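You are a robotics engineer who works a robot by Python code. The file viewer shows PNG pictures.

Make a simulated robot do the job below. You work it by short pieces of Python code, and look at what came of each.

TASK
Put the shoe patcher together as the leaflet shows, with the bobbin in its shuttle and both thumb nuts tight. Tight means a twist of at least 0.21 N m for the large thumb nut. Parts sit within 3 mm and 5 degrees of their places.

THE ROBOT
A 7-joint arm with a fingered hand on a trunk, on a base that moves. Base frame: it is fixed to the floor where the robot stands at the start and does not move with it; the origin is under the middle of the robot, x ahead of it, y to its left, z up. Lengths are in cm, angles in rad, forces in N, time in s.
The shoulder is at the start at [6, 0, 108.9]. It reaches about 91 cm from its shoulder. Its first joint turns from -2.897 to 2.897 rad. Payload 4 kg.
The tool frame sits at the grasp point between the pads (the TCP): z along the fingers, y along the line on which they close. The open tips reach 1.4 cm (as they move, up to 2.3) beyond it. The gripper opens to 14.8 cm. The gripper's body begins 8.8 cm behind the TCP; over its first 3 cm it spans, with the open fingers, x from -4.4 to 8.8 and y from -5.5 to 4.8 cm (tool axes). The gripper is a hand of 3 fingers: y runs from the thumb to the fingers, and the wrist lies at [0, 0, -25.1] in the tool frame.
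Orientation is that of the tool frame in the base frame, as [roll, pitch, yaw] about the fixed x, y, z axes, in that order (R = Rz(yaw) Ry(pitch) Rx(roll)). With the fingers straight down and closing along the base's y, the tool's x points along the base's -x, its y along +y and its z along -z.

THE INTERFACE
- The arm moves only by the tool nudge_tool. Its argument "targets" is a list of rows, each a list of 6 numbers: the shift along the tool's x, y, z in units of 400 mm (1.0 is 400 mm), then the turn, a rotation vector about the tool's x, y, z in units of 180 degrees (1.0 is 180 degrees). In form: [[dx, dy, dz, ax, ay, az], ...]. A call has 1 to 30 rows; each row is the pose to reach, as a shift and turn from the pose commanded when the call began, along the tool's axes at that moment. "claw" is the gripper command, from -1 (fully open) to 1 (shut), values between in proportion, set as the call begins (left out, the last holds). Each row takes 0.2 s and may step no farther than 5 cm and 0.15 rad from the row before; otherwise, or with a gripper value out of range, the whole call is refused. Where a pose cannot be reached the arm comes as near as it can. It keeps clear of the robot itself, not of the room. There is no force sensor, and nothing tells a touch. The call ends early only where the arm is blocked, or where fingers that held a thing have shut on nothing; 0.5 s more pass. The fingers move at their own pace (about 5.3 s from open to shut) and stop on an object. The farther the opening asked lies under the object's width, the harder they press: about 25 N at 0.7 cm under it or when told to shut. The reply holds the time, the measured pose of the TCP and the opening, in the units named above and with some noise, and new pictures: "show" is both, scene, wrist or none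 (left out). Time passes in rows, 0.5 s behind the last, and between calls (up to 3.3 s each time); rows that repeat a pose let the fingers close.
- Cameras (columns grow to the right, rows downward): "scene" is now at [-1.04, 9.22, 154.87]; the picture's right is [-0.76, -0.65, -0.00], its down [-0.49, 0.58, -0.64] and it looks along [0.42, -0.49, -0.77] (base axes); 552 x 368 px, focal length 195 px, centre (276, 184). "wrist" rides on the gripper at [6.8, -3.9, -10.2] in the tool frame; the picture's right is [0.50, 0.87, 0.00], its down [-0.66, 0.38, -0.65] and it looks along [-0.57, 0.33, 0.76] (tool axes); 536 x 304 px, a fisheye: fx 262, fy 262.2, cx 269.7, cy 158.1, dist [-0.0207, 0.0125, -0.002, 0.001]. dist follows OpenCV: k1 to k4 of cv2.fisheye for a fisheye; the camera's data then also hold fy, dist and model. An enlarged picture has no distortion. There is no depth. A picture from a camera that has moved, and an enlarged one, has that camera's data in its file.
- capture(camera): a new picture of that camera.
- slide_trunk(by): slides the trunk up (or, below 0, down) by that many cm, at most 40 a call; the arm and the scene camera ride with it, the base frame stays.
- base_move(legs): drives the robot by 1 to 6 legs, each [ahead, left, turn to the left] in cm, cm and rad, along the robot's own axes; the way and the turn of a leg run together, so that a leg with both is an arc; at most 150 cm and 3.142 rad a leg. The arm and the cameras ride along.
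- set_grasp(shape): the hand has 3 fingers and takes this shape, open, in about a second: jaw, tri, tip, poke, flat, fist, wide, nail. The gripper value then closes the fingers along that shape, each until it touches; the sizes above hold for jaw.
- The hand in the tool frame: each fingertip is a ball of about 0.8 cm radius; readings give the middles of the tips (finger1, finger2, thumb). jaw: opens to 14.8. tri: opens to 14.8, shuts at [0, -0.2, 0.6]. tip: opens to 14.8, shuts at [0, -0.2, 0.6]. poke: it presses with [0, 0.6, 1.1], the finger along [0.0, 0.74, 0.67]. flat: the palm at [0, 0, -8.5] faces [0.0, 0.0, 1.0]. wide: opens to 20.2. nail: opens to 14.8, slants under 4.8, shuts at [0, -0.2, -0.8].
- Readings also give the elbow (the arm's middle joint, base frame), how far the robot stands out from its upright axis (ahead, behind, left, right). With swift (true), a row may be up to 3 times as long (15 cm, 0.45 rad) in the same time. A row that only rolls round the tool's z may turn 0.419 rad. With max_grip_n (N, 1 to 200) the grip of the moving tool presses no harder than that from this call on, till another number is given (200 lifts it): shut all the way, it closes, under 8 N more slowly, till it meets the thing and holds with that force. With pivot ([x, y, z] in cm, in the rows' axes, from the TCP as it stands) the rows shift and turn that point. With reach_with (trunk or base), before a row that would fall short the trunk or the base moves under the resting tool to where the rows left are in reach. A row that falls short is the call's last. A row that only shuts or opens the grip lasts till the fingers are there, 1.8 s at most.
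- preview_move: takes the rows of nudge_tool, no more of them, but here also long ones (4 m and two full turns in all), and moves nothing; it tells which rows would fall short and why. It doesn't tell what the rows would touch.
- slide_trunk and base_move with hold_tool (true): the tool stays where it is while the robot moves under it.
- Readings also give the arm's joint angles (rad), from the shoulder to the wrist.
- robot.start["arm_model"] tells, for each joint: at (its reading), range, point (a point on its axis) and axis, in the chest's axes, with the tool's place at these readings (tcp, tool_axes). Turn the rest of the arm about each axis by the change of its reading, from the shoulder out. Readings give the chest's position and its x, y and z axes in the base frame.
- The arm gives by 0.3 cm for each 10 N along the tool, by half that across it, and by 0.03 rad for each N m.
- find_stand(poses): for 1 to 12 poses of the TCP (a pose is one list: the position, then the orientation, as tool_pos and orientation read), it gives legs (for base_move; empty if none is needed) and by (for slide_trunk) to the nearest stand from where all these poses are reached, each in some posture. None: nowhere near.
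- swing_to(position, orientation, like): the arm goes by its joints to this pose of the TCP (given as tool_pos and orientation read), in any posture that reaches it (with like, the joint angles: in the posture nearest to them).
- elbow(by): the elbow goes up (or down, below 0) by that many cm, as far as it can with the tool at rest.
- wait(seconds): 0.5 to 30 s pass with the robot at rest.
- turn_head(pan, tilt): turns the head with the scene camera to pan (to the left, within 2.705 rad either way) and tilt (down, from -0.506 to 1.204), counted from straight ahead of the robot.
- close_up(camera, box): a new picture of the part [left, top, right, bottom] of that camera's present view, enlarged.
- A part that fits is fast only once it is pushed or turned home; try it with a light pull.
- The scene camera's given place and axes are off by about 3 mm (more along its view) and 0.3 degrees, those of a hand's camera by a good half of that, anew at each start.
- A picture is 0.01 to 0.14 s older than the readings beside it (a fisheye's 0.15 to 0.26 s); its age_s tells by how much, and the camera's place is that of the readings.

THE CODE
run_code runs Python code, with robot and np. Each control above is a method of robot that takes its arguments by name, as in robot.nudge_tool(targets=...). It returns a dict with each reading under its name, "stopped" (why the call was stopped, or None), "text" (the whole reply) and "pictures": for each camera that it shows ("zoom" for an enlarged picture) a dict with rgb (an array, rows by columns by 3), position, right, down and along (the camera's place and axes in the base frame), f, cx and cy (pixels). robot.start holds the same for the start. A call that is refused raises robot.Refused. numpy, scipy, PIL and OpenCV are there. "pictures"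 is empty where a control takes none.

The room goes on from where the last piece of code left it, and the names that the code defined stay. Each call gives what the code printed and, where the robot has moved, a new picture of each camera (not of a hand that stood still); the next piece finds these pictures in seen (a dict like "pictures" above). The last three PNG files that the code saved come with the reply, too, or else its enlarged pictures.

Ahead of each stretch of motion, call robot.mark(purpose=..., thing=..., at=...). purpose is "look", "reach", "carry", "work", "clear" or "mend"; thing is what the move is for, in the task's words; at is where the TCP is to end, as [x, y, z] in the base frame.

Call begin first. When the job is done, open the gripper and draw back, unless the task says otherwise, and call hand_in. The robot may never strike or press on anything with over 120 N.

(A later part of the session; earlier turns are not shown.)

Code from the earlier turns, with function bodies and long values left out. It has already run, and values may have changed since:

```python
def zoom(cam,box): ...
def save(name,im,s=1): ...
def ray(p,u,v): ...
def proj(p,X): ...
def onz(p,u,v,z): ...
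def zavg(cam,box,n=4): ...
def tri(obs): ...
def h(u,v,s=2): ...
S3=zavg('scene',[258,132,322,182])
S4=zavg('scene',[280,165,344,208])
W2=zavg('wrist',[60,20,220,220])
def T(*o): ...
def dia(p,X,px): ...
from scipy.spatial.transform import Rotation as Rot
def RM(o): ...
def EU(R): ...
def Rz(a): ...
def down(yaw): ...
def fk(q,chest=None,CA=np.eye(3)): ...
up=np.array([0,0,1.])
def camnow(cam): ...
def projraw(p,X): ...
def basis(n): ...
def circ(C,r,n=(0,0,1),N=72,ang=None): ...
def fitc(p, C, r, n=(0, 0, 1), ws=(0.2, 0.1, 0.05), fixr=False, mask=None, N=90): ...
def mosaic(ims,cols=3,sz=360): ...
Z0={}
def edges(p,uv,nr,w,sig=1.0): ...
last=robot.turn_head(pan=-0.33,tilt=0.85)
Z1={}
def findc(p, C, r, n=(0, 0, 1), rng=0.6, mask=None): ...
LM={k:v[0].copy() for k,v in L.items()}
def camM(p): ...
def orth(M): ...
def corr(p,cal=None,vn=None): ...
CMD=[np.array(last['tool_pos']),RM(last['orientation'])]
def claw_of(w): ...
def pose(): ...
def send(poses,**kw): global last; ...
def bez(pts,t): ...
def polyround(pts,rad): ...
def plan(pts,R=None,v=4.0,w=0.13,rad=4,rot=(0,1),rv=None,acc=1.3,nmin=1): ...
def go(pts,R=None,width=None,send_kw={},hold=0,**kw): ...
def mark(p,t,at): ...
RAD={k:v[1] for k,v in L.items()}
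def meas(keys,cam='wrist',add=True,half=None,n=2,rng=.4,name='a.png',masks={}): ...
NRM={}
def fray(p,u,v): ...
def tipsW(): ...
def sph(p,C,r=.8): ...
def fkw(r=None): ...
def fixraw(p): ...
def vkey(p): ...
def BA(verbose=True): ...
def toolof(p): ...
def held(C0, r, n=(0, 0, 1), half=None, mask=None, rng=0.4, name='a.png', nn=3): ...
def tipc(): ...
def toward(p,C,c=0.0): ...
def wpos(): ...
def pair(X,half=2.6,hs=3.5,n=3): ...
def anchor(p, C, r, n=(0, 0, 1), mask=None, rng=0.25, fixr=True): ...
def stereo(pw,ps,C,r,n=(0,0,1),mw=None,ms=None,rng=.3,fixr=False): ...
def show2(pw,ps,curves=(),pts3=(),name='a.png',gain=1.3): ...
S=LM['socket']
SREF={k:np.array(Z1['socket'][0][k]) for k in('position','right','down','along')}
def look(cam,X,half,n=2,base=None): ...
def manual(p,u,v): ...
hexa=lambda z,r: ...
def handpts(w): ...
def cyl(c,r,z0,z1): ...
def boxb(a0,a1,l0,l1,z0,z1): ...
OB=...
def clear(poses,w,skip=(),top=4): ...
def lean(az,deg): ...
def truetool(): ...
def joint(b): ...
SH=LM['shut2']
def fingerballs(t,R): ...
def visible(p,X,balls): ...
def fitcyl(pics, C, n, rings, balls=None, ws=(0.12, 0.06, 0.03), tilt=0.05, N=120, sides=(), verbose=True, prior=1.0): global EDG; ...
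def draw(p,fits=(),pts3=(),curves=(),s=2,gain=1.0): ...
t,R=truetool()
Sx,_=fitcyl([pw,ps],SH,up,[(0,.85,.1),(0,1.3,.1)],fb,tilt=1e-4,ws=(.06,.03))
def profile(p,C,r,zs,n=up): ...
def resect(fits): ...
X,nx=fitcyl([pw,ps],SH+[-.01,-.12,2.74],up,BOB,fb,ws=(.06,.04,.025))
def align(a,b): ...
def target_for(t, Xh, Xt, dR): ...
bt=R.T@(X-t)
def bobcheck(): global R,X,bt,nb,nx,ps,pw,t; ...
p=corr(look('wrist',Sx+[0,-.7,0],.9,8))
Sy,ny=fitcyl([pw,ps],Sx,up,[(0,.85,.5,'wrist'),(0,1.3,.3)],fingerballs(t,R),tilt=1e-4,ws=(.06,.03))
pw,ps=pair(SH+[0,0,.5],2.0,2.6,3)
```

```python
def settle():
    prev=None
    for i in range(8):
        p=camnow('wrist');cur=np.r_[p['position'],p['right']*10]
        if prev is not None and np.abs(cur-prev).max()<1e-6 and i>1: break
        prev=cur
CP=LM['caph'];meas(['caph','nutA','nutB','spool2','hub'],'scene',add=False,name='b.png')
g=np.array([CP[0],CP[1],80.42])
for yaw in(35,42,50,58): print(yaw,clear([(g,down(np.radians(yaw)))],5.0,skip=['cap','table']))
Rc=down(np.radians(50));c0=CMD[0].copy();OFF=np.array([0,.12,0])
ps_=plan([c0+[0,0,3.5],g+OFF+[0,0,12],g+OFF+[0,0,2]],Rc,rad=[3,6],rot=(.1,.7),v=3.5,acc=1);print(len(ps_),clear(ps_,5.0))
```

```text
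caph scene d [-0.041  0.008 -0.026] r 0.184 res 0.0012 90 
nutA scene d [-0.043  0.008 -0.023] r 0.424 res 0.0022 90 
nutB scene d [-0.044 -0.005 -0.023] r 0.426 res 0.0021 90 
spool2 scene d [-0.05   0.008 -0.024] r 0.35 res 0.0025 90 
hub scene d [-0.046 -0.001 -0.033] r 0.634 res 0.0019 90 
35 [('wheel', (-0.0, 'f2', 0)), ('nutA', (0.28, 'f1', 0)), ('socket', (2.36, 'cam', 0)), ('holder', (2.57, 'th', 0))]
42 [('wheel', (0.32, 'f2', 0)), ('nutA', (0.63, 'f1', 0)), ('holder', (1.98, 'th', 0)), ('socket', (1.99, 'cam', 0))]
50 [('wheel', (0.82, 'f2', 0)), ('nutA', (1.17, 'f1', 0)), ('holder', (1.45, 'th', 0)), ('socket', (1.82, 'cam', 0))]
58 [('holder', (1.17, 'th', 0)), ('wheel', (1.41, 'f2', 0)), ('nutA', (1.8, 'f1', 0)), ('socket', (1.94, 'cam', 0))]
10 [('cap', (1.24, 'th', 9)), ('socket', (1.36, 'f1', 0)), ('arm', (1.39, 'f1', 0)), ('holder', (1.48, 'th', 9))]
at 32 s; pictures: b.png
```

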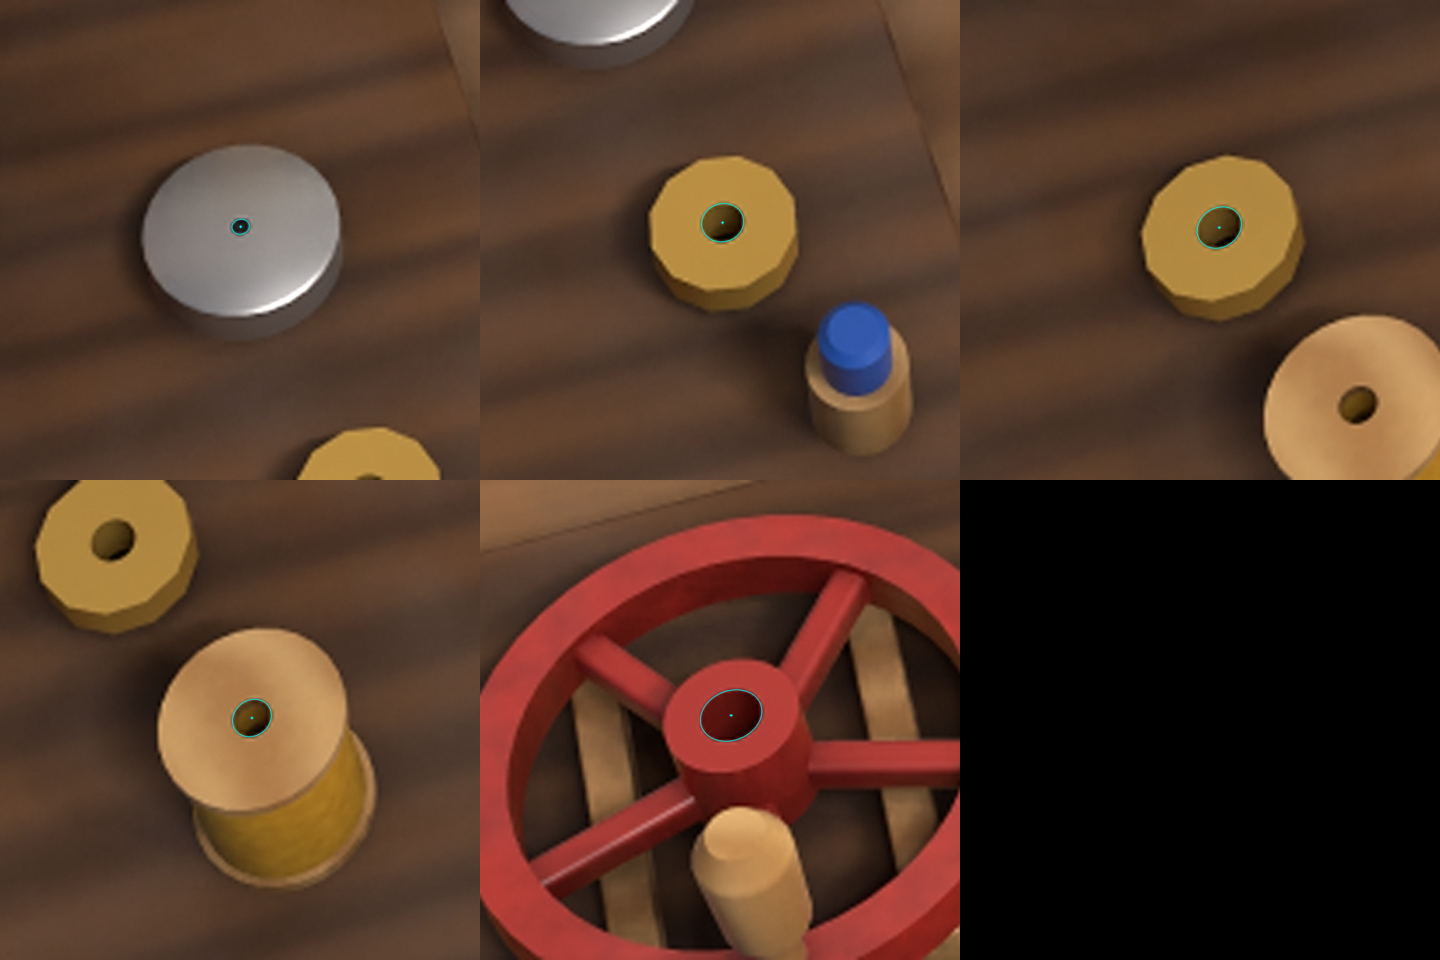

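```python
def sresect(keys):
    m=meas(keys,'scene',add=False,name=None,rng=.25) if False else {}
    b=camnow('scene');ds=[];Ms=[]
    for k in keys:
        p=corr(look('scene',LM[k],3,2,b));f=findc(p,LM[k],RAD[k],NRM.get(k,(0,0,1)),rng=.3)
        if f['res']<.006 and f['k']>80 and abs(f['r']-RAD[k])<.02:
            d=ray(p,*f['uv']);Ms.append(np.eye(3)-np.outer(d,d));ds.append(LM[k]-f['C'])
        else: print('scene: no',k)
    if not ds: return
    A=np.vstack(Ms+[np.diag([.1,.1,.03])]);x=np.linalg.lstsq(A,np.r_[np.concatenate(ds),0,0,0],rcond=None)[0]
    SREF['position']=SREF['position']+x;print('scene shift',x,'res',np.abs(A@x-np.r_[np.concatenate(ds),0,0,0])[:-3].max().round(3))
import io,contextlib
def loc(keys):
    global t,R
    settle()
    with contextlib.redirect_stdout(io.StringIO()): m=meas(keys,add=False,name=None)
    resect(m);t,R=truetool();print('true',t,'true-cmd',t-CMD[0],Rot.from_matrix(R@CMD[1].T).as_rotvec());return m
mark('reach','needle plate (cap)',g)
send(ps_,claw=claw_of(5.0))
loc(['caph','nutA','nutB','spool2','hub']);print('cap in tool',R.T@(CP-t))
pw=corr(look('wrist',CP,3,3));print(profile(pw,CP,2.1,np.arange(.3,-1.6,-.01)));EDG={}
save('a.png',draw(pw,curves=[circ(CP-[0,0,z],2.1) for z in(.1,1.1)],gain=1.3));pcap=pw
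```

```text
t 34.1 stop None tcp [ 47.05 -24.82  82.32] err [ 0.193 -0.021 -0.1  ] rot [-0.002 -0.001 -0.001] w 5.02 
  q [-0.119, 0.648, 0.091, 1.972, -0.112, 0.524, -2.417] elbow [27.35, -24.74, 133.69] tips [[2.82, 1.61, 0.61], [-2.87, 1.72, 0.61], [-0.01, -3.34, 0.64]] chest z 108.9
resect [ 0.042  0.011 -0.047] [-0.279  0.284 -0.314] {'caph': 0.001, 'nutB': 0.001, 'hub': 0.001}
true [ 46.867 -24.849  82.437] true-cmd [ 0.01  -0.05   0.017] [-0.001 -0.001 -0.001]
cap in tool [ 0.059 -0.035  2.381]
[(-0.09, 16.2)]
at 34 s; pictures: scene, wrist, a.png
```

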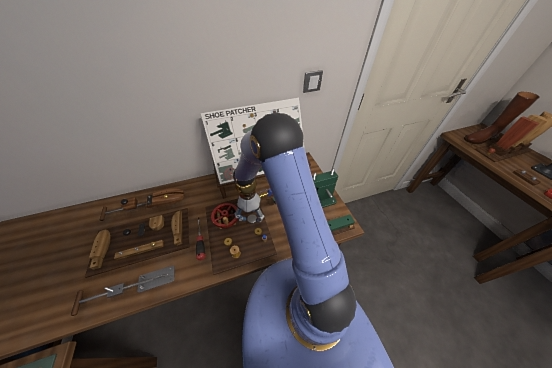

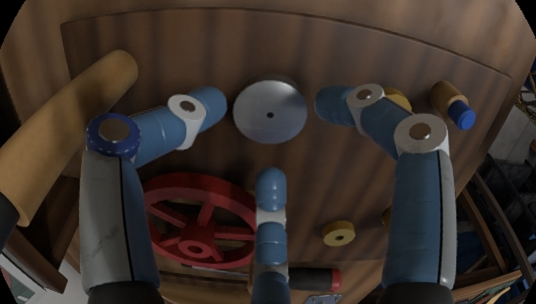

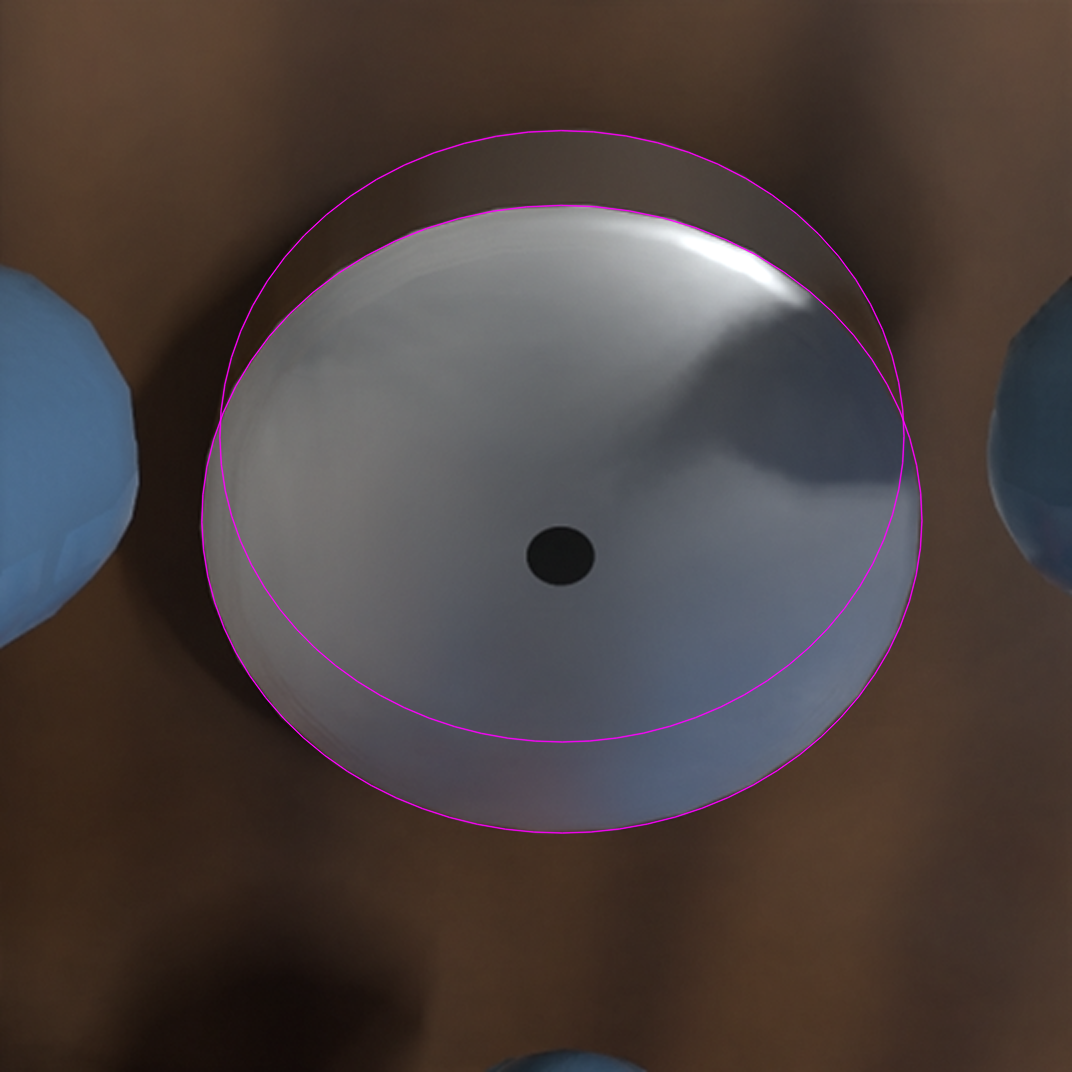

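```python
go([CMD[0]+np.array([CP[0],CP[1],80.42])-t],v=1.2,acc=.6)
send([(CMD[0],CMD[1])]*2,claw=1,max_grip_n=6)
loc(['nutA','nutB','spool2','hub'])
CAP=[(0,.198,None),(-.095,2.1,None),(-1.1,2.1,.3,'wrist')]
pw=corr(look('wrist',CP,3,3));X,nx=fitcyl([pw],CP,up,CAP,fingerballs(t,R));print(R.T@(X-t),tipc())
save('a.png',draw(pw,curves=[circ(X-nx*z,2.1,nx) for z in(.1,1.1)],gain=1.3))
```

```text
t 35.2 stop None tcp [ 46.92 -24.9   80.49] err [ 0.072 -0.031  0.087] rot [-0.002 -0.001 -0.001] w 5.02 
  q [-0.138, 0.693, 0.066, 1.97, -0.094, 0.482, -2.436] elbow [28.56, -24.72, 132.44] tips [[2.88, 1.72, 0.58], [-2.87, 1.72, 0.61], [-0.01, -3.34, 0.64]] chest z 108.77
t 36.6 stop None tcp [ 46.94 -24.89  80.46] err [ 0.092 -0.021  0.057] rot [-0.002 -0.001 -0.001] w 3.72 
  q [-0.138, 0.693, 0.066, 1.969, -0.094, 0.48, -2.436] elbow [28.56, -24.72, 132.44] tips [[2.2, 1.24, 0.58], [-2.29, 1.28, 0.59], [0.07, -2.59, 0.63]] chest z 108.77
resect [ 0.034 -0.059  0.012] [-0.076  0.343 -2.747] {'nutB': 0.001, 'hub': 0.0}
true [ 46.867 -24.922  80.368] true-cmd [ 0.019 -0.053 -0.035] [-0.002 -0.001  0.002]
fit [ 46.916 -24.983  80.039] axis [0.001 0.002 1.   ] n [236] med 0.1 sd [0.001 0.004 0.005 0.001 0.002]
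[ 0.015 -0.076  0.328] (array([-0.056, -0.012]), np.float64(2.5806387720870156))
at 37 s; pictures: scene, wrist, a.png
```

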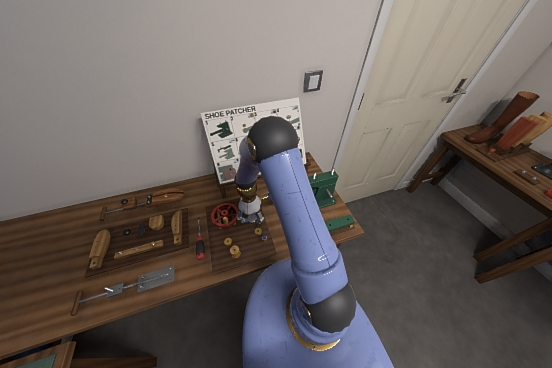

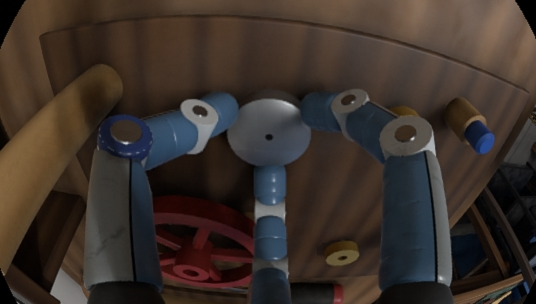

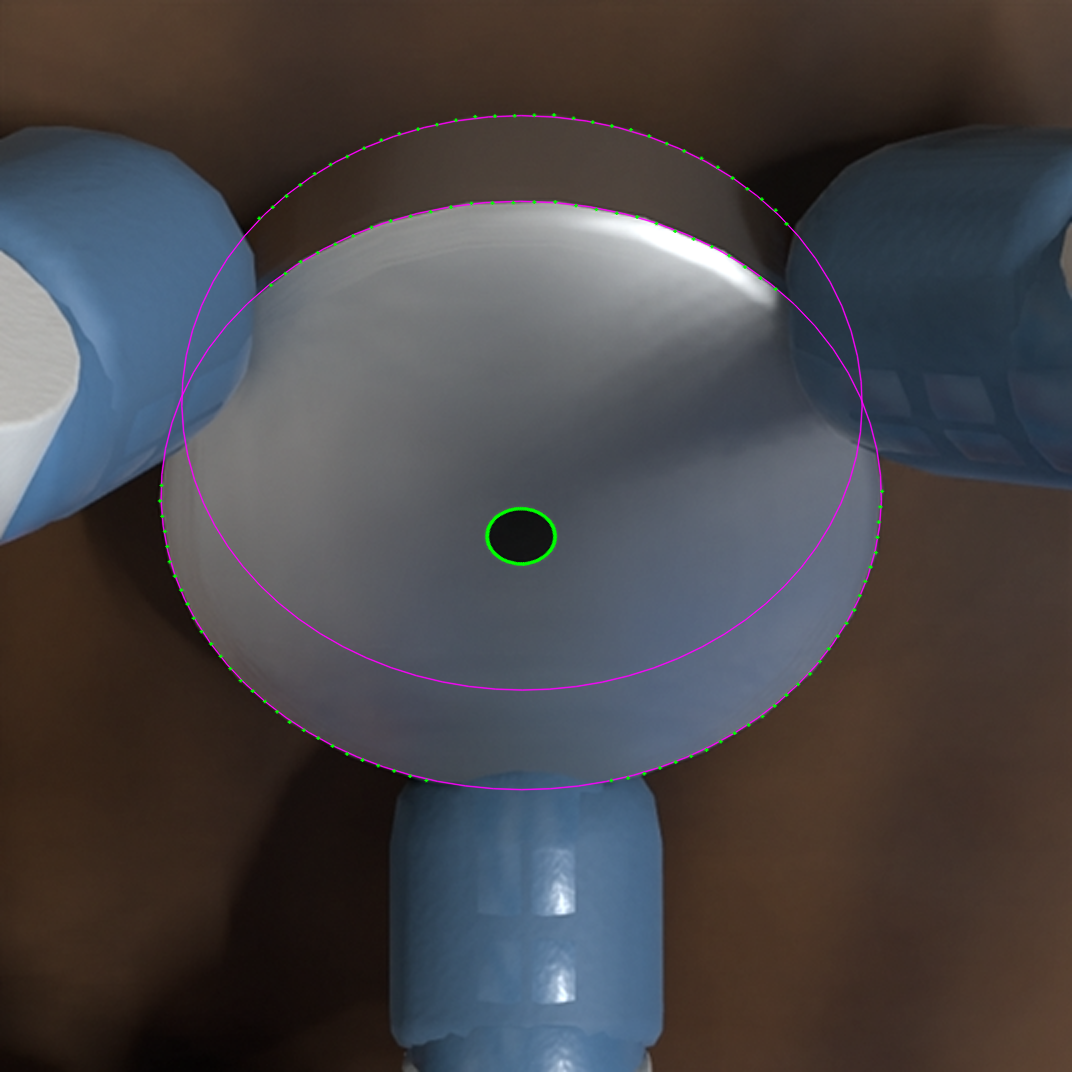

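```python
bt=R.T@(X-t);nb=R.T@nx
tg=np.array([S[0],S[1],88.64+.4+1.1])-Rc@bt+[0,.09,0];c0=CMD[0].copy()
ps_=plan([c0+[0,0,12.3],tg+[0,0,2.2],tg],Rc,rad=[6,2.2],v=3.5,acc=.8);print(len(ps_),clear(ps_[1:],3.8,skip=['cap']))
mark('carry','needle plate (cap)',tg-[0,0,1.1])
send(ps_)
loc(['barrel','nutA','nutB','spool2','hub']);sresect(['nutA','nutB','spool2','hub'])
pw,ps=pair(S+[0,0,1.5],3,3.5);fb=fingerballs(t,R)
X,nx=fitcyl([pw,ps],t+R@bt,R@nb,CAP,fb);print('offset',X-S,'slip',R.T@(X-t)-bt)
show2(pw,ps,[circ(S,2.1),circ(X-nx*1.1,2.1,nx)],gain=1.5)
```

```text
12 [('socket', (1.16, 'th', 10)), ('arm', (1.22, 'f1', 10)), ('wheel', (1.55, 'f2', 0)), ('holder', (1.73, 'th', 0))]
t 39.3 stop None tcp [ 44.81 -37.44  90.38] err [ 0.064 -0.153 -0.088] rot [-0.002 -0.001 -0.001] w 3.74 
  q [0.154, 0.482, 0.059, 1.929, -0.042, 0.731, -2.777] elbow [21.67, -29.1, 137.07] tips [[2.2, 1.24, 0.58], [-2.43, 1.31, 0.63], [-0.03, -2.69, 0.58]] chest z 108.84
resect [ 0.084  0.192 -0.134] [-1.146 -0.638 -0.325] {'barrel': 0.001, 'nutA': 0.002, 'nutB': 0.004, 'spool2': 0.003, 'hub': 0.002}
true [ 44.702 -37.352  90.614] true-cmd [-0.045 -0.065  0.146] [ 0.    -0.001 -0.   ]
scene shift [ 0.028 -0.002  0.04 ] res 0.007
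fit [ 44.776 -37.413  90.259] axis [ 0.015 -0.001  1.   ] n [241, 206] med 0.94 sd [0.001 0.002 0.003 0.001 0.002]
offset [-0.019  0.024  2.306] slip [-0.016 -0.02   0.027]
at 39 s; pictures: scene, wrist, a.png
```

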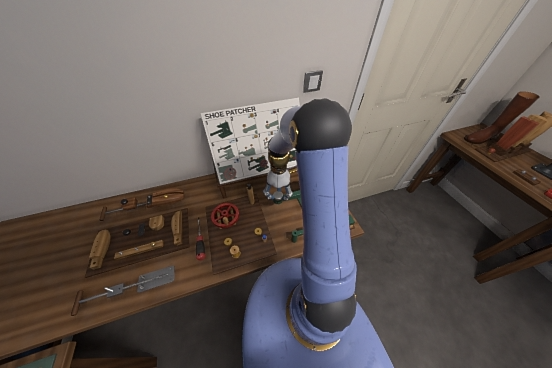

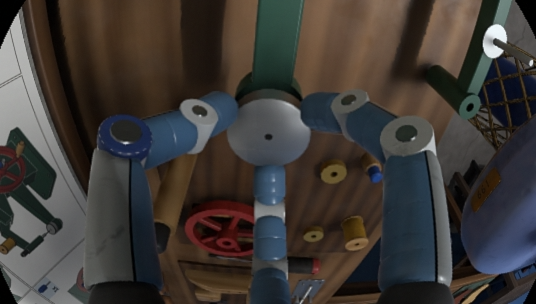

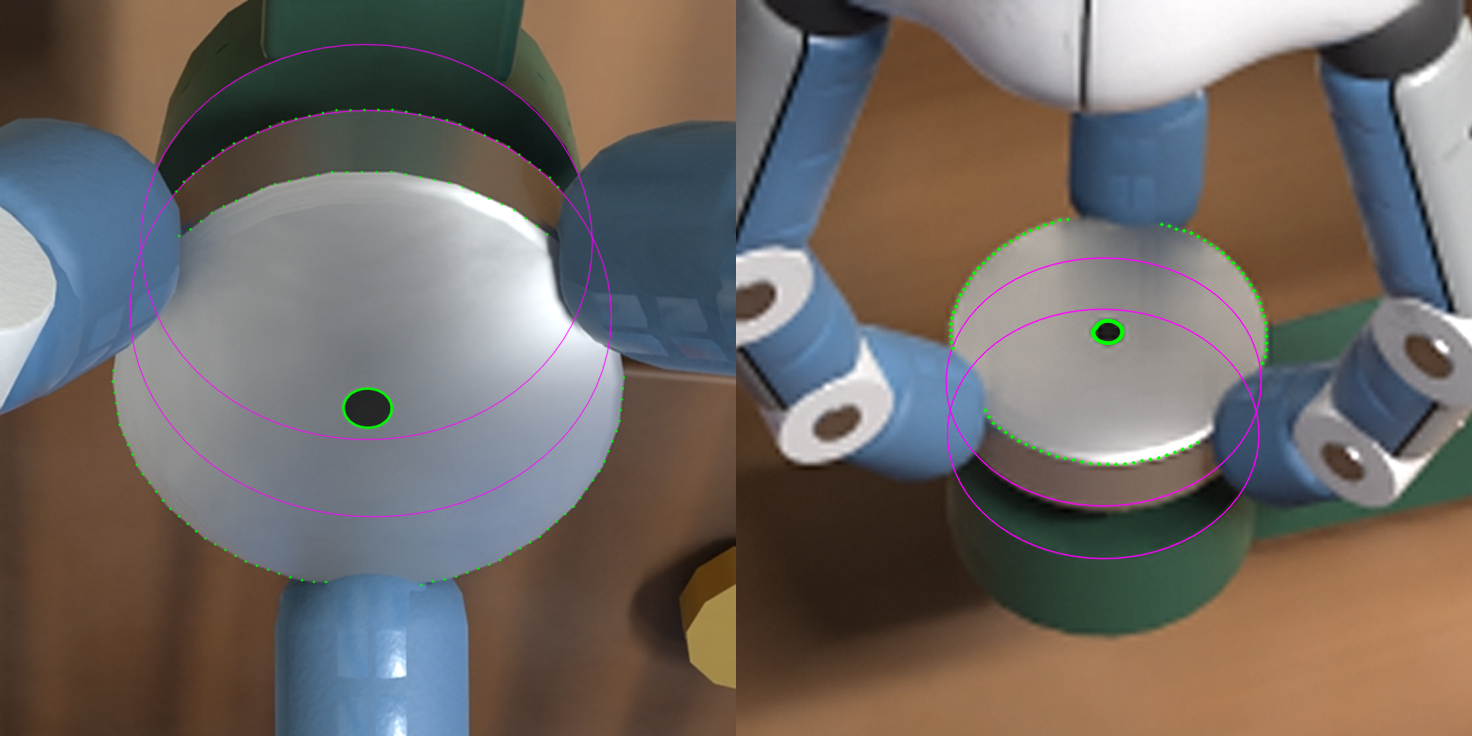

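```python
loc(['barrel','nutA','nutB','spool2','hub']);sresect(['nutA','nutB','spool2','hub','barrel'])
pw,ps=pair(S+[0,0,1.5],3,3.5);fb=fingerballs(t,R)
fitcyl([pw],t+R@bt,R@nb,CAP,fb)
X,nx=fitcyl([pw,ps],t+R@bt,R@nb,CAP,fb);print('offset',X-S,X-1.1*nx-S,'slip',R.T@(X-t)-bt)
show2(pw,ps,[circ(S,2.1),circ(X-nx*1.1,2.1,nx)],gain=1.5)
```

```text
resect [ 0.084  0.192 -0.134] [-1.146 -0.637 -0.326] {'barrel': 0.001, 'nutA': 0.003, 'nutB': 0.004, 'spool2': 0.003, 'hub': 0.002}
true [ 44.702 -37.352  90.614] true-cmd [-0.045 -0.065  0.146] [ 0.    -0.001 -0.   ]
scene shift [-0.002 -0.     0.006] res 0.007
fit [ 44.774 -37.429  90.283] axis [0.016 0.002 1.   ] n [242] med 0.1 sd [0.001 0.004 0.005 0.001 0.002]
fit [ 44.776 -37.415  90.261] axis [ 0.015 -0.001  1.   ] n [241, 206] med 0.9 sd [0.001 0.002 0.003 0.001 0.002]
offset [-0.019  0.023  2.308] [-0.036  0.024  1.208] slip [-0.014 -0.021  0.025]
at 39 s; pictures: a.png
```

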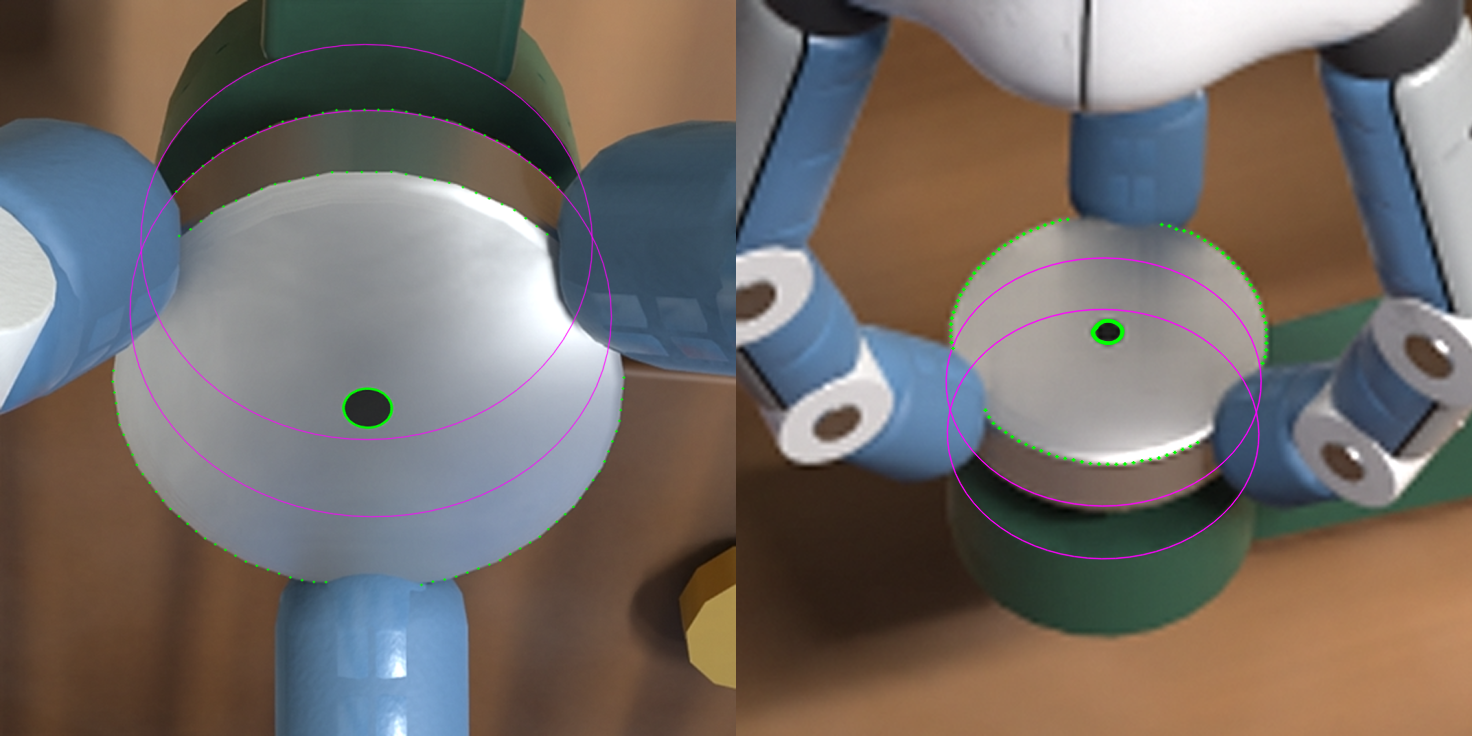

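```python
pn,Rn=target_for(t,X-1.1*nx,S+[.005,.02,-.05],align(nx,up))
c0=CMD[0].copy();d=pn-c0
send([(c0+d*[1,1,s],Rn) for s in(.2,.45,.65,.85,1)])
loc(['barrel','nutA','nutB','spool2','hub']);sresect(['nutA','nutB','hub','barrel'])
pw,ps=pair(S+[0,0,.8],3,3.5);fb=fingerballs(t,R)
X,nx=fitcyl([pw,ps],t+R@bt,up,CAP,fb);print('offset',X-S,X-1.1*nx-S,'slip',R.T@(X-t)-bt)
show2(pw,ps,[circ(S,2.1)],gain=1.5)
```

```text
t 40.6 stop None tcp [ 44.84 -37.33  89.22] err [ 0.075 -0.041  0.01 ] rot [ 0.002  0.    -0.001] w 3.75 
  q [0.161, 0.499, 0.065, 1.944, -0.038, 0.688, -2.78] elbow [21.91, -29.36, 136.68] tips [[2.23, 1.32, 0.63], [-2.33, 1.38, 0.6], [0.04, -2.64, 0.5]] chest z 108.85
resect [ 0.071  0.052 -0.15 ] [0.743 1.431 0.651] {'barrel': 0.002, 'nutA': 0.004, 'nutB': 0.003, 'spool2': 0.004, 'hub': 0.001}
true [ 44.734 -37.389  89.416] true-cmd [-0.031 -0.099  0.206] [ 0.001  0.001 -0.001]
scene shift [-0.02   0.015  0.029] res 0.005
fit [ 44.762 -37.45   89.117] axis [-0.008 -0.007  1.   ] n [241, 207] med 0.31 sd [0.001 0.001 0.002 0.001 0.001]
offset [-0.033 -0.013  1.163] [-0.024 -0.005  0.063] slip [ 0.017  0.018 -0.029]
at 41 s; pictures: scene, wrist, a.png
```

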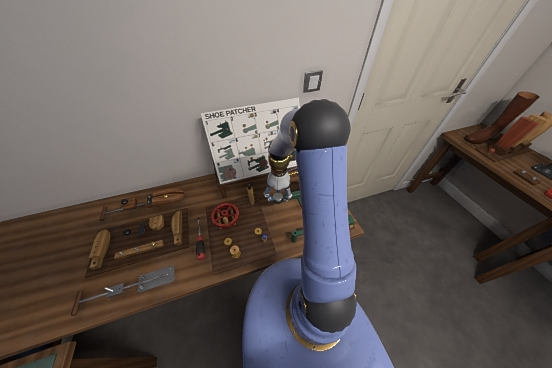

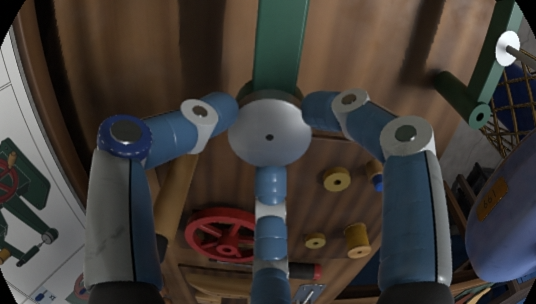

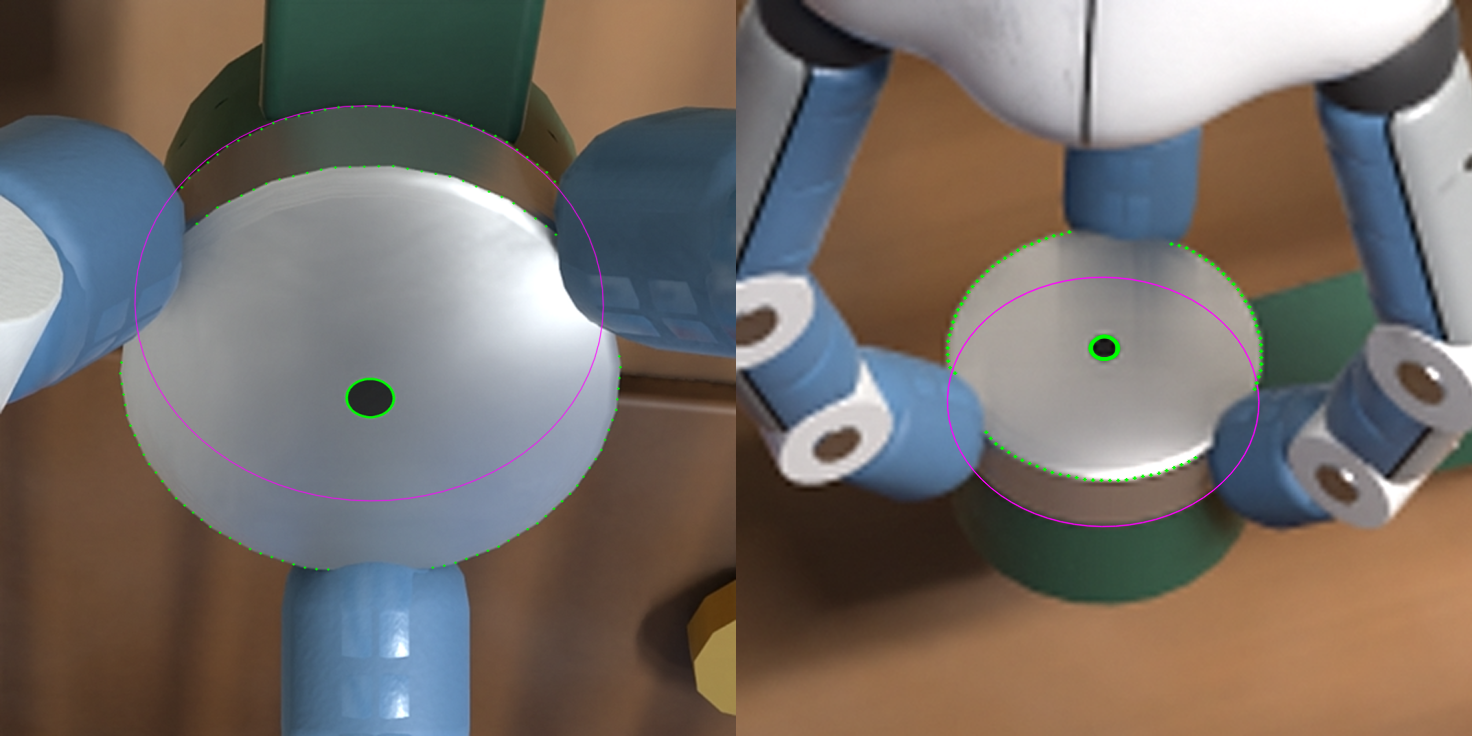

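```python
LM['cap2']=X.copy();RAD['cap2']=.195
ims=[];STUD={}
for k,c in(('studF',[40.48,-52.85,97.95]),('studR',[38.18,-61.03,97.95])):
    pics=[corr(p) for p in(Z0[k][0],Z1[k][0],Z1[k][1])]+([corr(Z0[k][1])] if k=='studR' else [])
    C,n=fitcyl(pics,c,up,[(0,.3,lambda U,v:U@v<-.5)],sides=[(-3.0,-.3,.4)],tilt=1e-4,ws=(.1,.06,.03));STUD[k]=C
    ims+=[draw(p,curves=[circ(C,.3),circ(C-[0,0,3.6],.4)],s=3)[...] for p in pics]
save('a.png',mosaic(ims,4,400))
u=STUD['studF']-STUD['studR'];print(u,np.linalg.norm(u[:2]),np.degrees(np.arctan2(u[1],u[0])));u=S-STUD['studR'];print(u,np.linalg.norm(u[:2]),np.degrees(np.arctan2(u[1],u[0])))
u=LM['barrel']-LM['holeR'];print(u,np.linalg.norm(u[:2]),np.degrees(np.arctan2(u[1],u[0])));hx=np.r_[u[:2]/np.linalg.norm(u[:2]),0];hy=np.cross(up,hx);RH=np.column_stack([hx,hy,up])
for k in('holeF','holeR','disc','barrel'):print(k,RH.T@(LM[k]-LM['holeF']))
def rect(s0,s1,w,z,O=None,RR=None):
    O=LM['holeF'] if O is None else O;RR=RH if RR is None else RR
    return [O+RR@np.array(a) for a in([s0,-w,z],[s1,-w,z],[s1,w,z],[s0,w,z])]
for p,c,v in((S4,'scene',0),(W2,'wrist',0),(S3,'scene',0)): p['cam']=c;p['view']=v
W2['tcp']=Z0['holeF'][1]['tcp'];W2['R']=Z0['holeF'][1]['R'];fixraw(W2)
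cv_=[rect(-11,4.8,1.8,0),rect(-11,4.8,1.8,-2.2)]
save('b.png',draw(corr(S4),curves=cv_,gain=1.5));save('c.png',draw(corr(W2),curves=cv_,gain=1.5))
```

```text
fit [ 40.561 -52.844  97.81 ] axis [0. 0. 1.] n [74, 46, 57] med 1.87 sd [0.004 0.002 0.004 0.    0.   ]
fit [ 38.168 -61.035  97.88 ] axis [-0.  0.  1.] n [69, 72, 60, 57] med 2.23 sd [0.003 0.002 0.003 0.    0.   ]
[ 2.393  8.191 -0.07 ] 8.533213499071666 73.71354044875855
[ 6.627 23.598 -9.927] 24.51052420644139 74.31308169343738
[ 6.63  23.598  2.799] 24.511677888830995 74.30578852164429
holeF [0. 0. 0.]
holeR [-8.501 -0.001 -0.   ]
disc [10.006  0.002  2.598]
barrel [16.01  -0.001  2.799]
at 41 s; pictures: a.png, b.png, c.png
```

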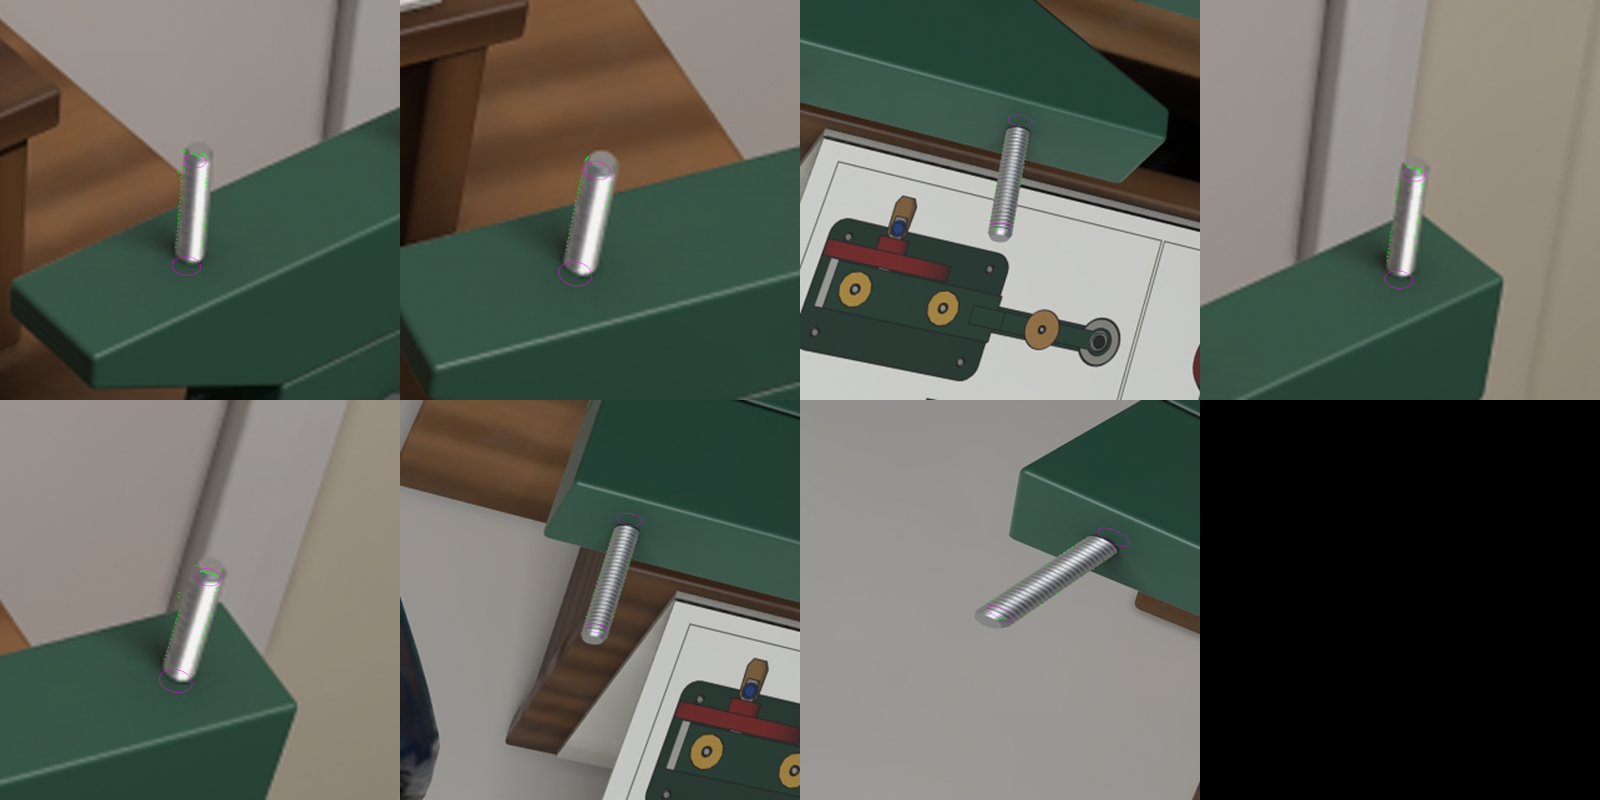

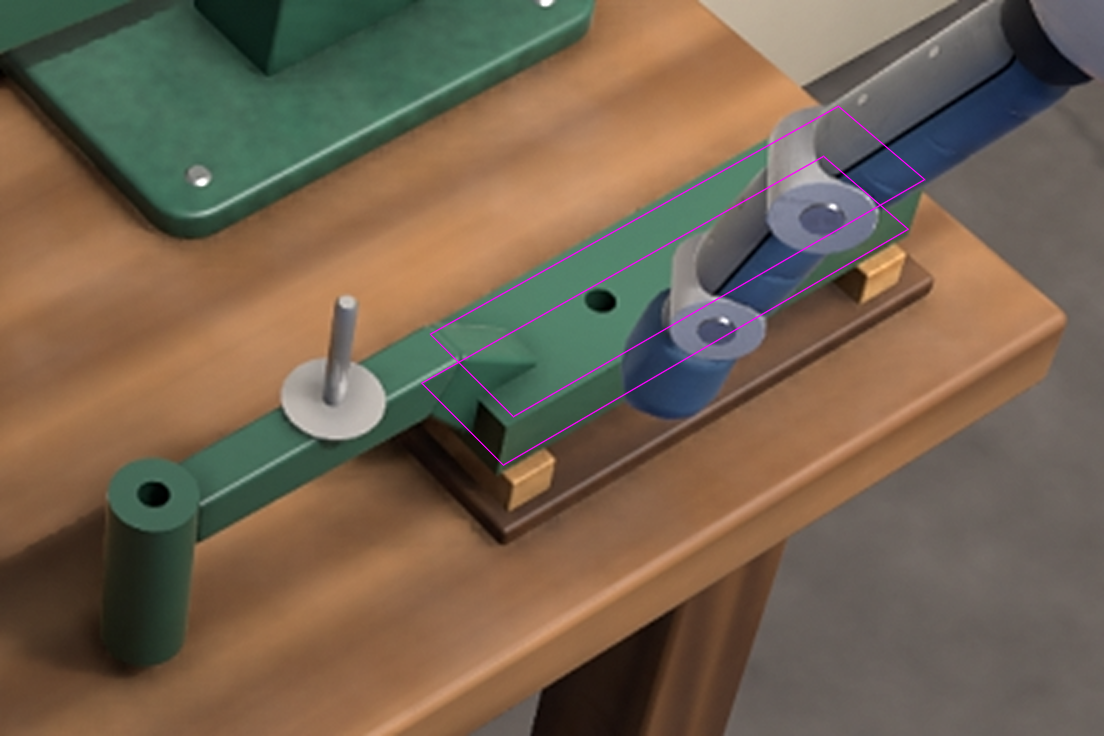

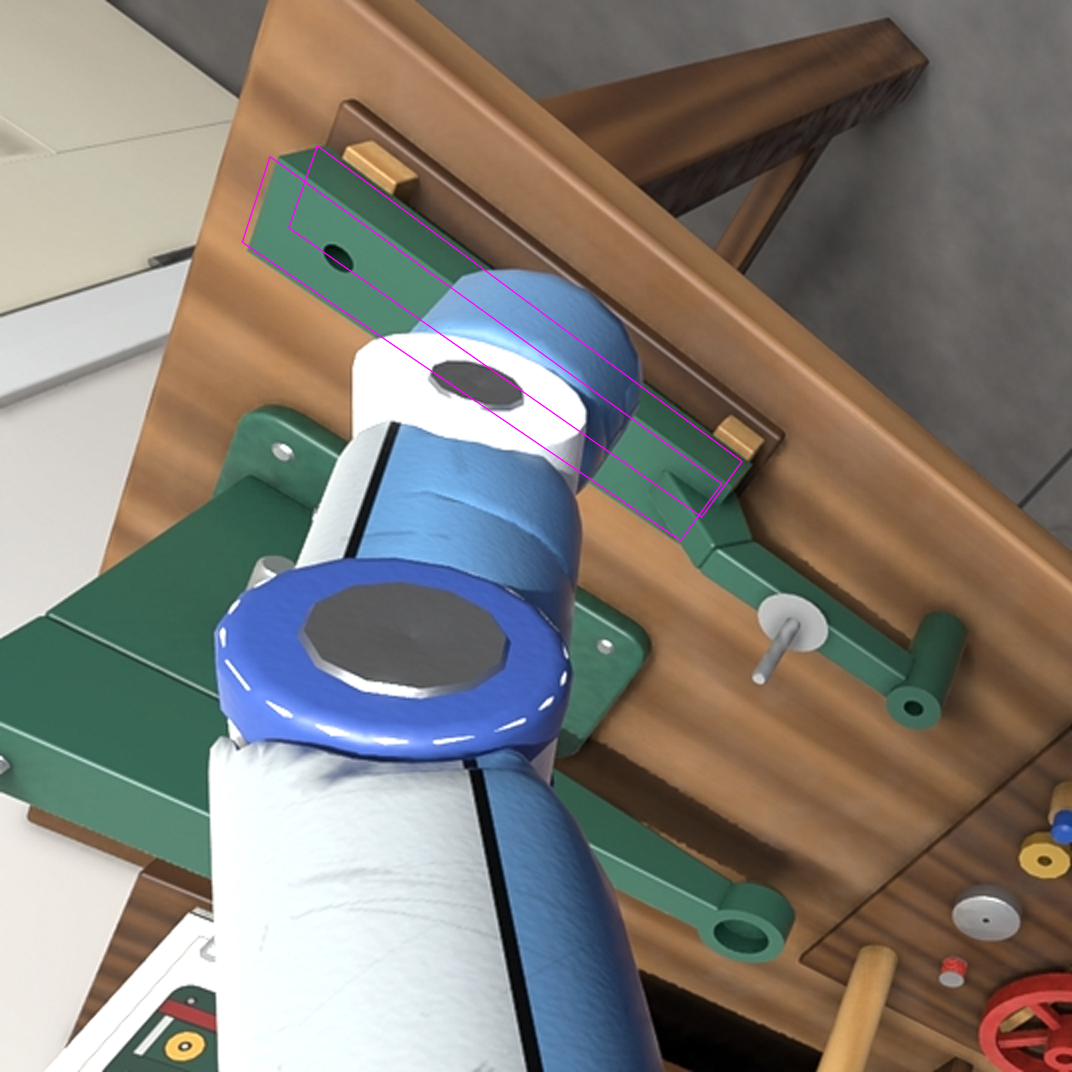

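```python
def chroma(p):
    q={k:v for k,v in p.items() if not(isinstance(k,tuple))};im=np.asarray(p['rgb'],float)
    q['rgb']=np.stack([im[...,1]-im[...,0],im[...,1]-im[...,2],0*im[...,0]],-1)*3+100;return q
ims=[]
for k,s in(('studF',16),('studR',24.5)):
    c=S-hx*s;c[2]=98.15
    pics=[corr(p) for p in(Z0[k][0],Z1[k][0],Z1[k][1])]+([corr(Z0[k][1])] if k=='studR' else [])
    pc=[chroma(p) for p in pics]
    C1,n=fitcyl(pc,c,up,[(-3.6,.4,.1)],sides=[(-3.5,-2.7,.4)],tilt=1e-4,ws=(.08,.05,.03));print(' base',C1-c)
    C,n=fitcyl(pics,c,up,[(0,.3,lambda U,v:U@v<-.5)],sides=[(-3.0,-.3,.4)],tilt=1e-4,ws=(.04,.03));print(' top',C-c)
    ims+=[draw(p,curves=[circ(c,.3),circ(c-[0,0,3.6],.4)],s=3) for p in pics]
    ims[-len(pics):]=[im[im.shape[0]//2-400:im.shape[0]//2+400,im.shape[1]//2-400:im.shape[1]//2+400] for im in ims[-len(pics):]]
save('a.png',mosaic(ims,4,400))
```

```text
fit [ 40.471 -52.851  98.271] axis [-0. -0.  1.] n [96, 96, 96] med 0.56 sd [0.002 0.001 0.002 0.    0.   ]
 base [ 0.004 -0.01   0.121]
fit [ 40.472 -52.849  98.246] axis [-0. -0.  1.] n [80, 80, 80] med 0.37 sd [0.003 0.002 0.002 0.    0.   ]
 top [ 0.005 -0.009  0.096]
fit [ 38.168 -61.038  98.259] axis [-0. -0.  1.] n [96, 96, 96, 97] med 0.77 sd [0.002 0.001 0.002 0.    0.   ]
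 base [ 0.    -0.014  0.109]
fit [ 38.167 -61.036  98.25 ] axis [-0. -0.  1.] n [77, 73, 80, 79] med 0.62 sd [0.003 0.002 0.002 0.    0.   ]
 top [-0.    -0.012  0.1  ]
at 41 s; pictures: a.png
```

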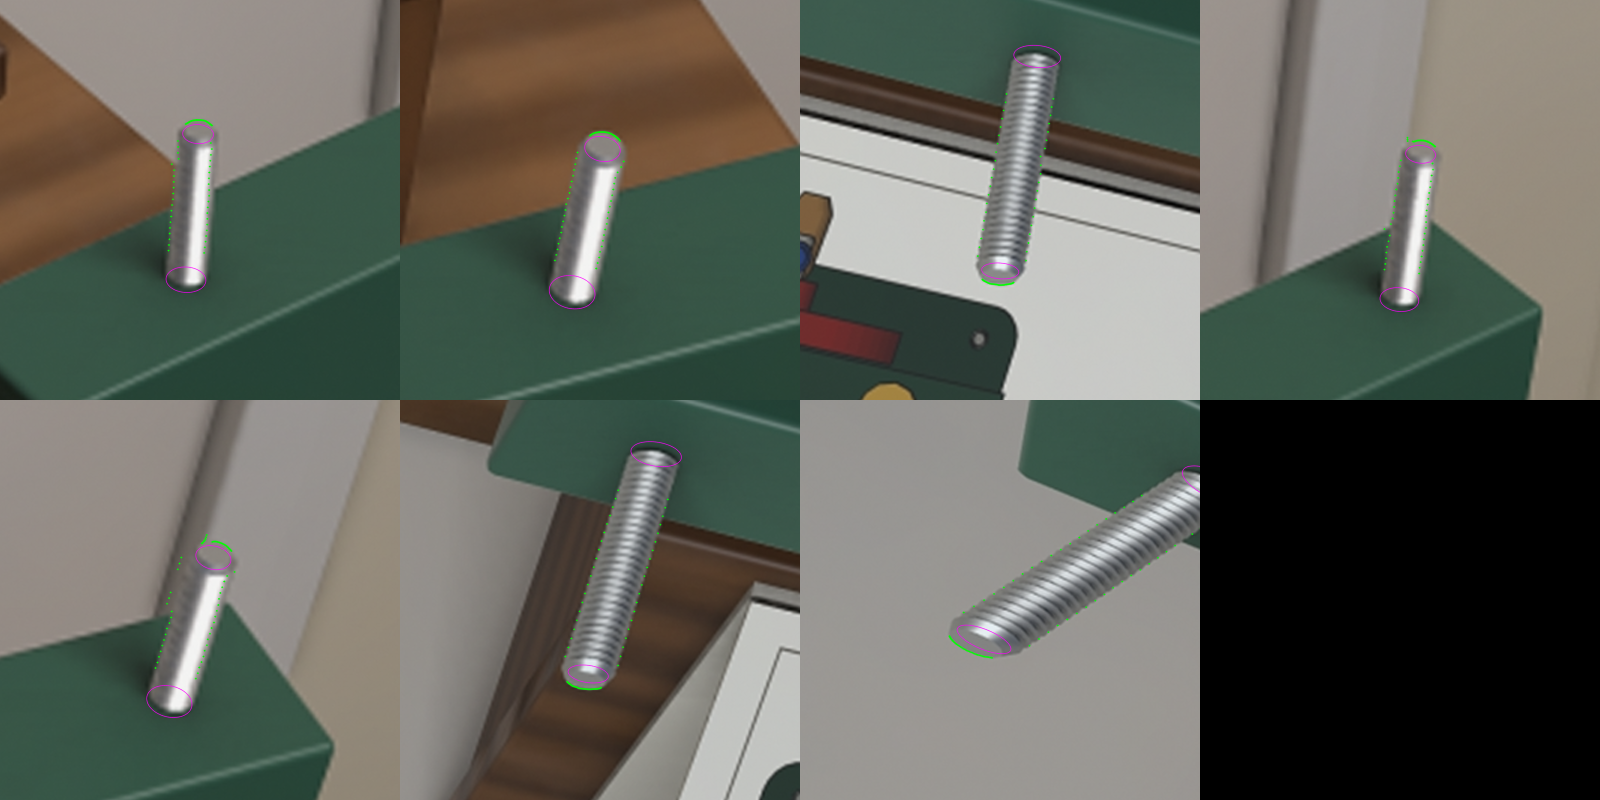

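```python
STUD={'F':np.array([40.471,-52.850,98.25]),'R':np.array([38.168,-61.037,98.25])}
ah=-hy.copy();lf=hx.copy();Sa,Sl=S@ah,S@lf;Ha,Hl=LM['holeF']@ah,LM['holeF']@lf
OB.update({'arm':boxb(Sa-1.3,Sa+1.3,Sl-19,Sl-2,84,88.2),'top':boxb(Sa-1.9,Sa+1.9,Sl-26.8,Sl-10.8,90.5,94.65),'col':boxb(Sa-1.9,Sa+1.9,Sl-26.8,Sl-17.5,78,94),'studF':cyl(STUD['F'],.4,94,98.25),'studR':cyl(STUD['R'],.4,94,98.25),
 'socket':cyl(S,2.1,85.5,89.1),'head':boxb(Ha-1.9,Ha+1.9,Hl-10.7,Hl+5.1,78,82.54),'neck':boxb(Ha-.9,Ha+.9,Hl+4.5,Hl+17.3,82,85.4),'stand':boxb(67,100,-48,0,78,92)})
OB.pop('studs');OB.pop('cap')
YH=np.arctan2(hx[1],hx[0])-np.pi;Rh=down(YH)
g=LM['holeF']+hx*1.2+Rh@[0,.82,0]+[0,0,-.4];print(g)
c0=CMD[0].copy();OFF=np.array([.03,.08,-.05])
ps_=plan([c0+[0,0,6.5],g+OFF+[0,0,14],g+OFF+[0,0,3.2]],Rh,rad=[4,7],rot=(.04,.85),v=3.5,w=.145,acc=1.5,rv=[0,0,YH-np.radians(50)])
print(len(ps_),clear(ps_,8.4),clear([(g,Rh)],8.4))
mark('clear','needle plate (cap)',c0+[0,0,3])
send([(c0,CMD[1])],claw=claw_of(5.0))
mark('reach','head',g)
send(ps_,claw=claw_of(8.4))
m=loc(['holeF','holeR'])
```

```text
[ 25.286 -48.898  82.139]
23 [('top', (1.36, 'th', 7)), ('neck', (1.59, 'f1', 21)), ('head', (1.75, 'f1', 22)), ('socket', (2.01, 'th', 0))] [('head', (0.6, 'f2', 0)), ('neck', (1.64, 'f1', 0)), ('table', (1.81, 'f1', 0)), ('spin', (2.55, 'cam', 0))]
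t 41.8 stop None tcp [ 44.85 -37.36  89.2 ] err [ 0.085 -0.071 -0.01 ] rot [ 0.003  0.002 -0.001] w 4.88 
  q [0.161, 0.501, 0.065, 1.944, -0.038, 0.684, -2.78] elbow [22.34, -29.58, 136.68] tips [[2.87, 1.57, 0.55], [-2.93, 1.7, 0.64], [0.02, -3.27, 0.59]] chest z 108.84
t 46.9 stop None tcp [ 25.39 -48.89  85.03] err [ 0.074 -0.072 -0.259] rot [ 0.001  0.001 -0.001] w 8.36 
  q [0.253, 0.466, -0.435, 2.274, 0.393, 0.475, -0.991] elbow [19.36, -31.87, 137.36] tips [[4.31, 2.52, 0.62], [-4.26, 2.48, 0.63], [-0.03, -5.01, 0.64]] chest z 108.85
resect [-0.187  0.174  0.13 ] [ 0.09  -0.928  0.353] {'holeF': 0.0, 'holeR': 0.001}
true [ 25.293 -49.218  85.173] true-cmd [-0.022 -0.4   -0.116] [ 0.     0.001 -0.001]
at 47 s; pictures: scene, wrist, 834_zoom.png, 835_zoom.png, 837_zoom.png
```

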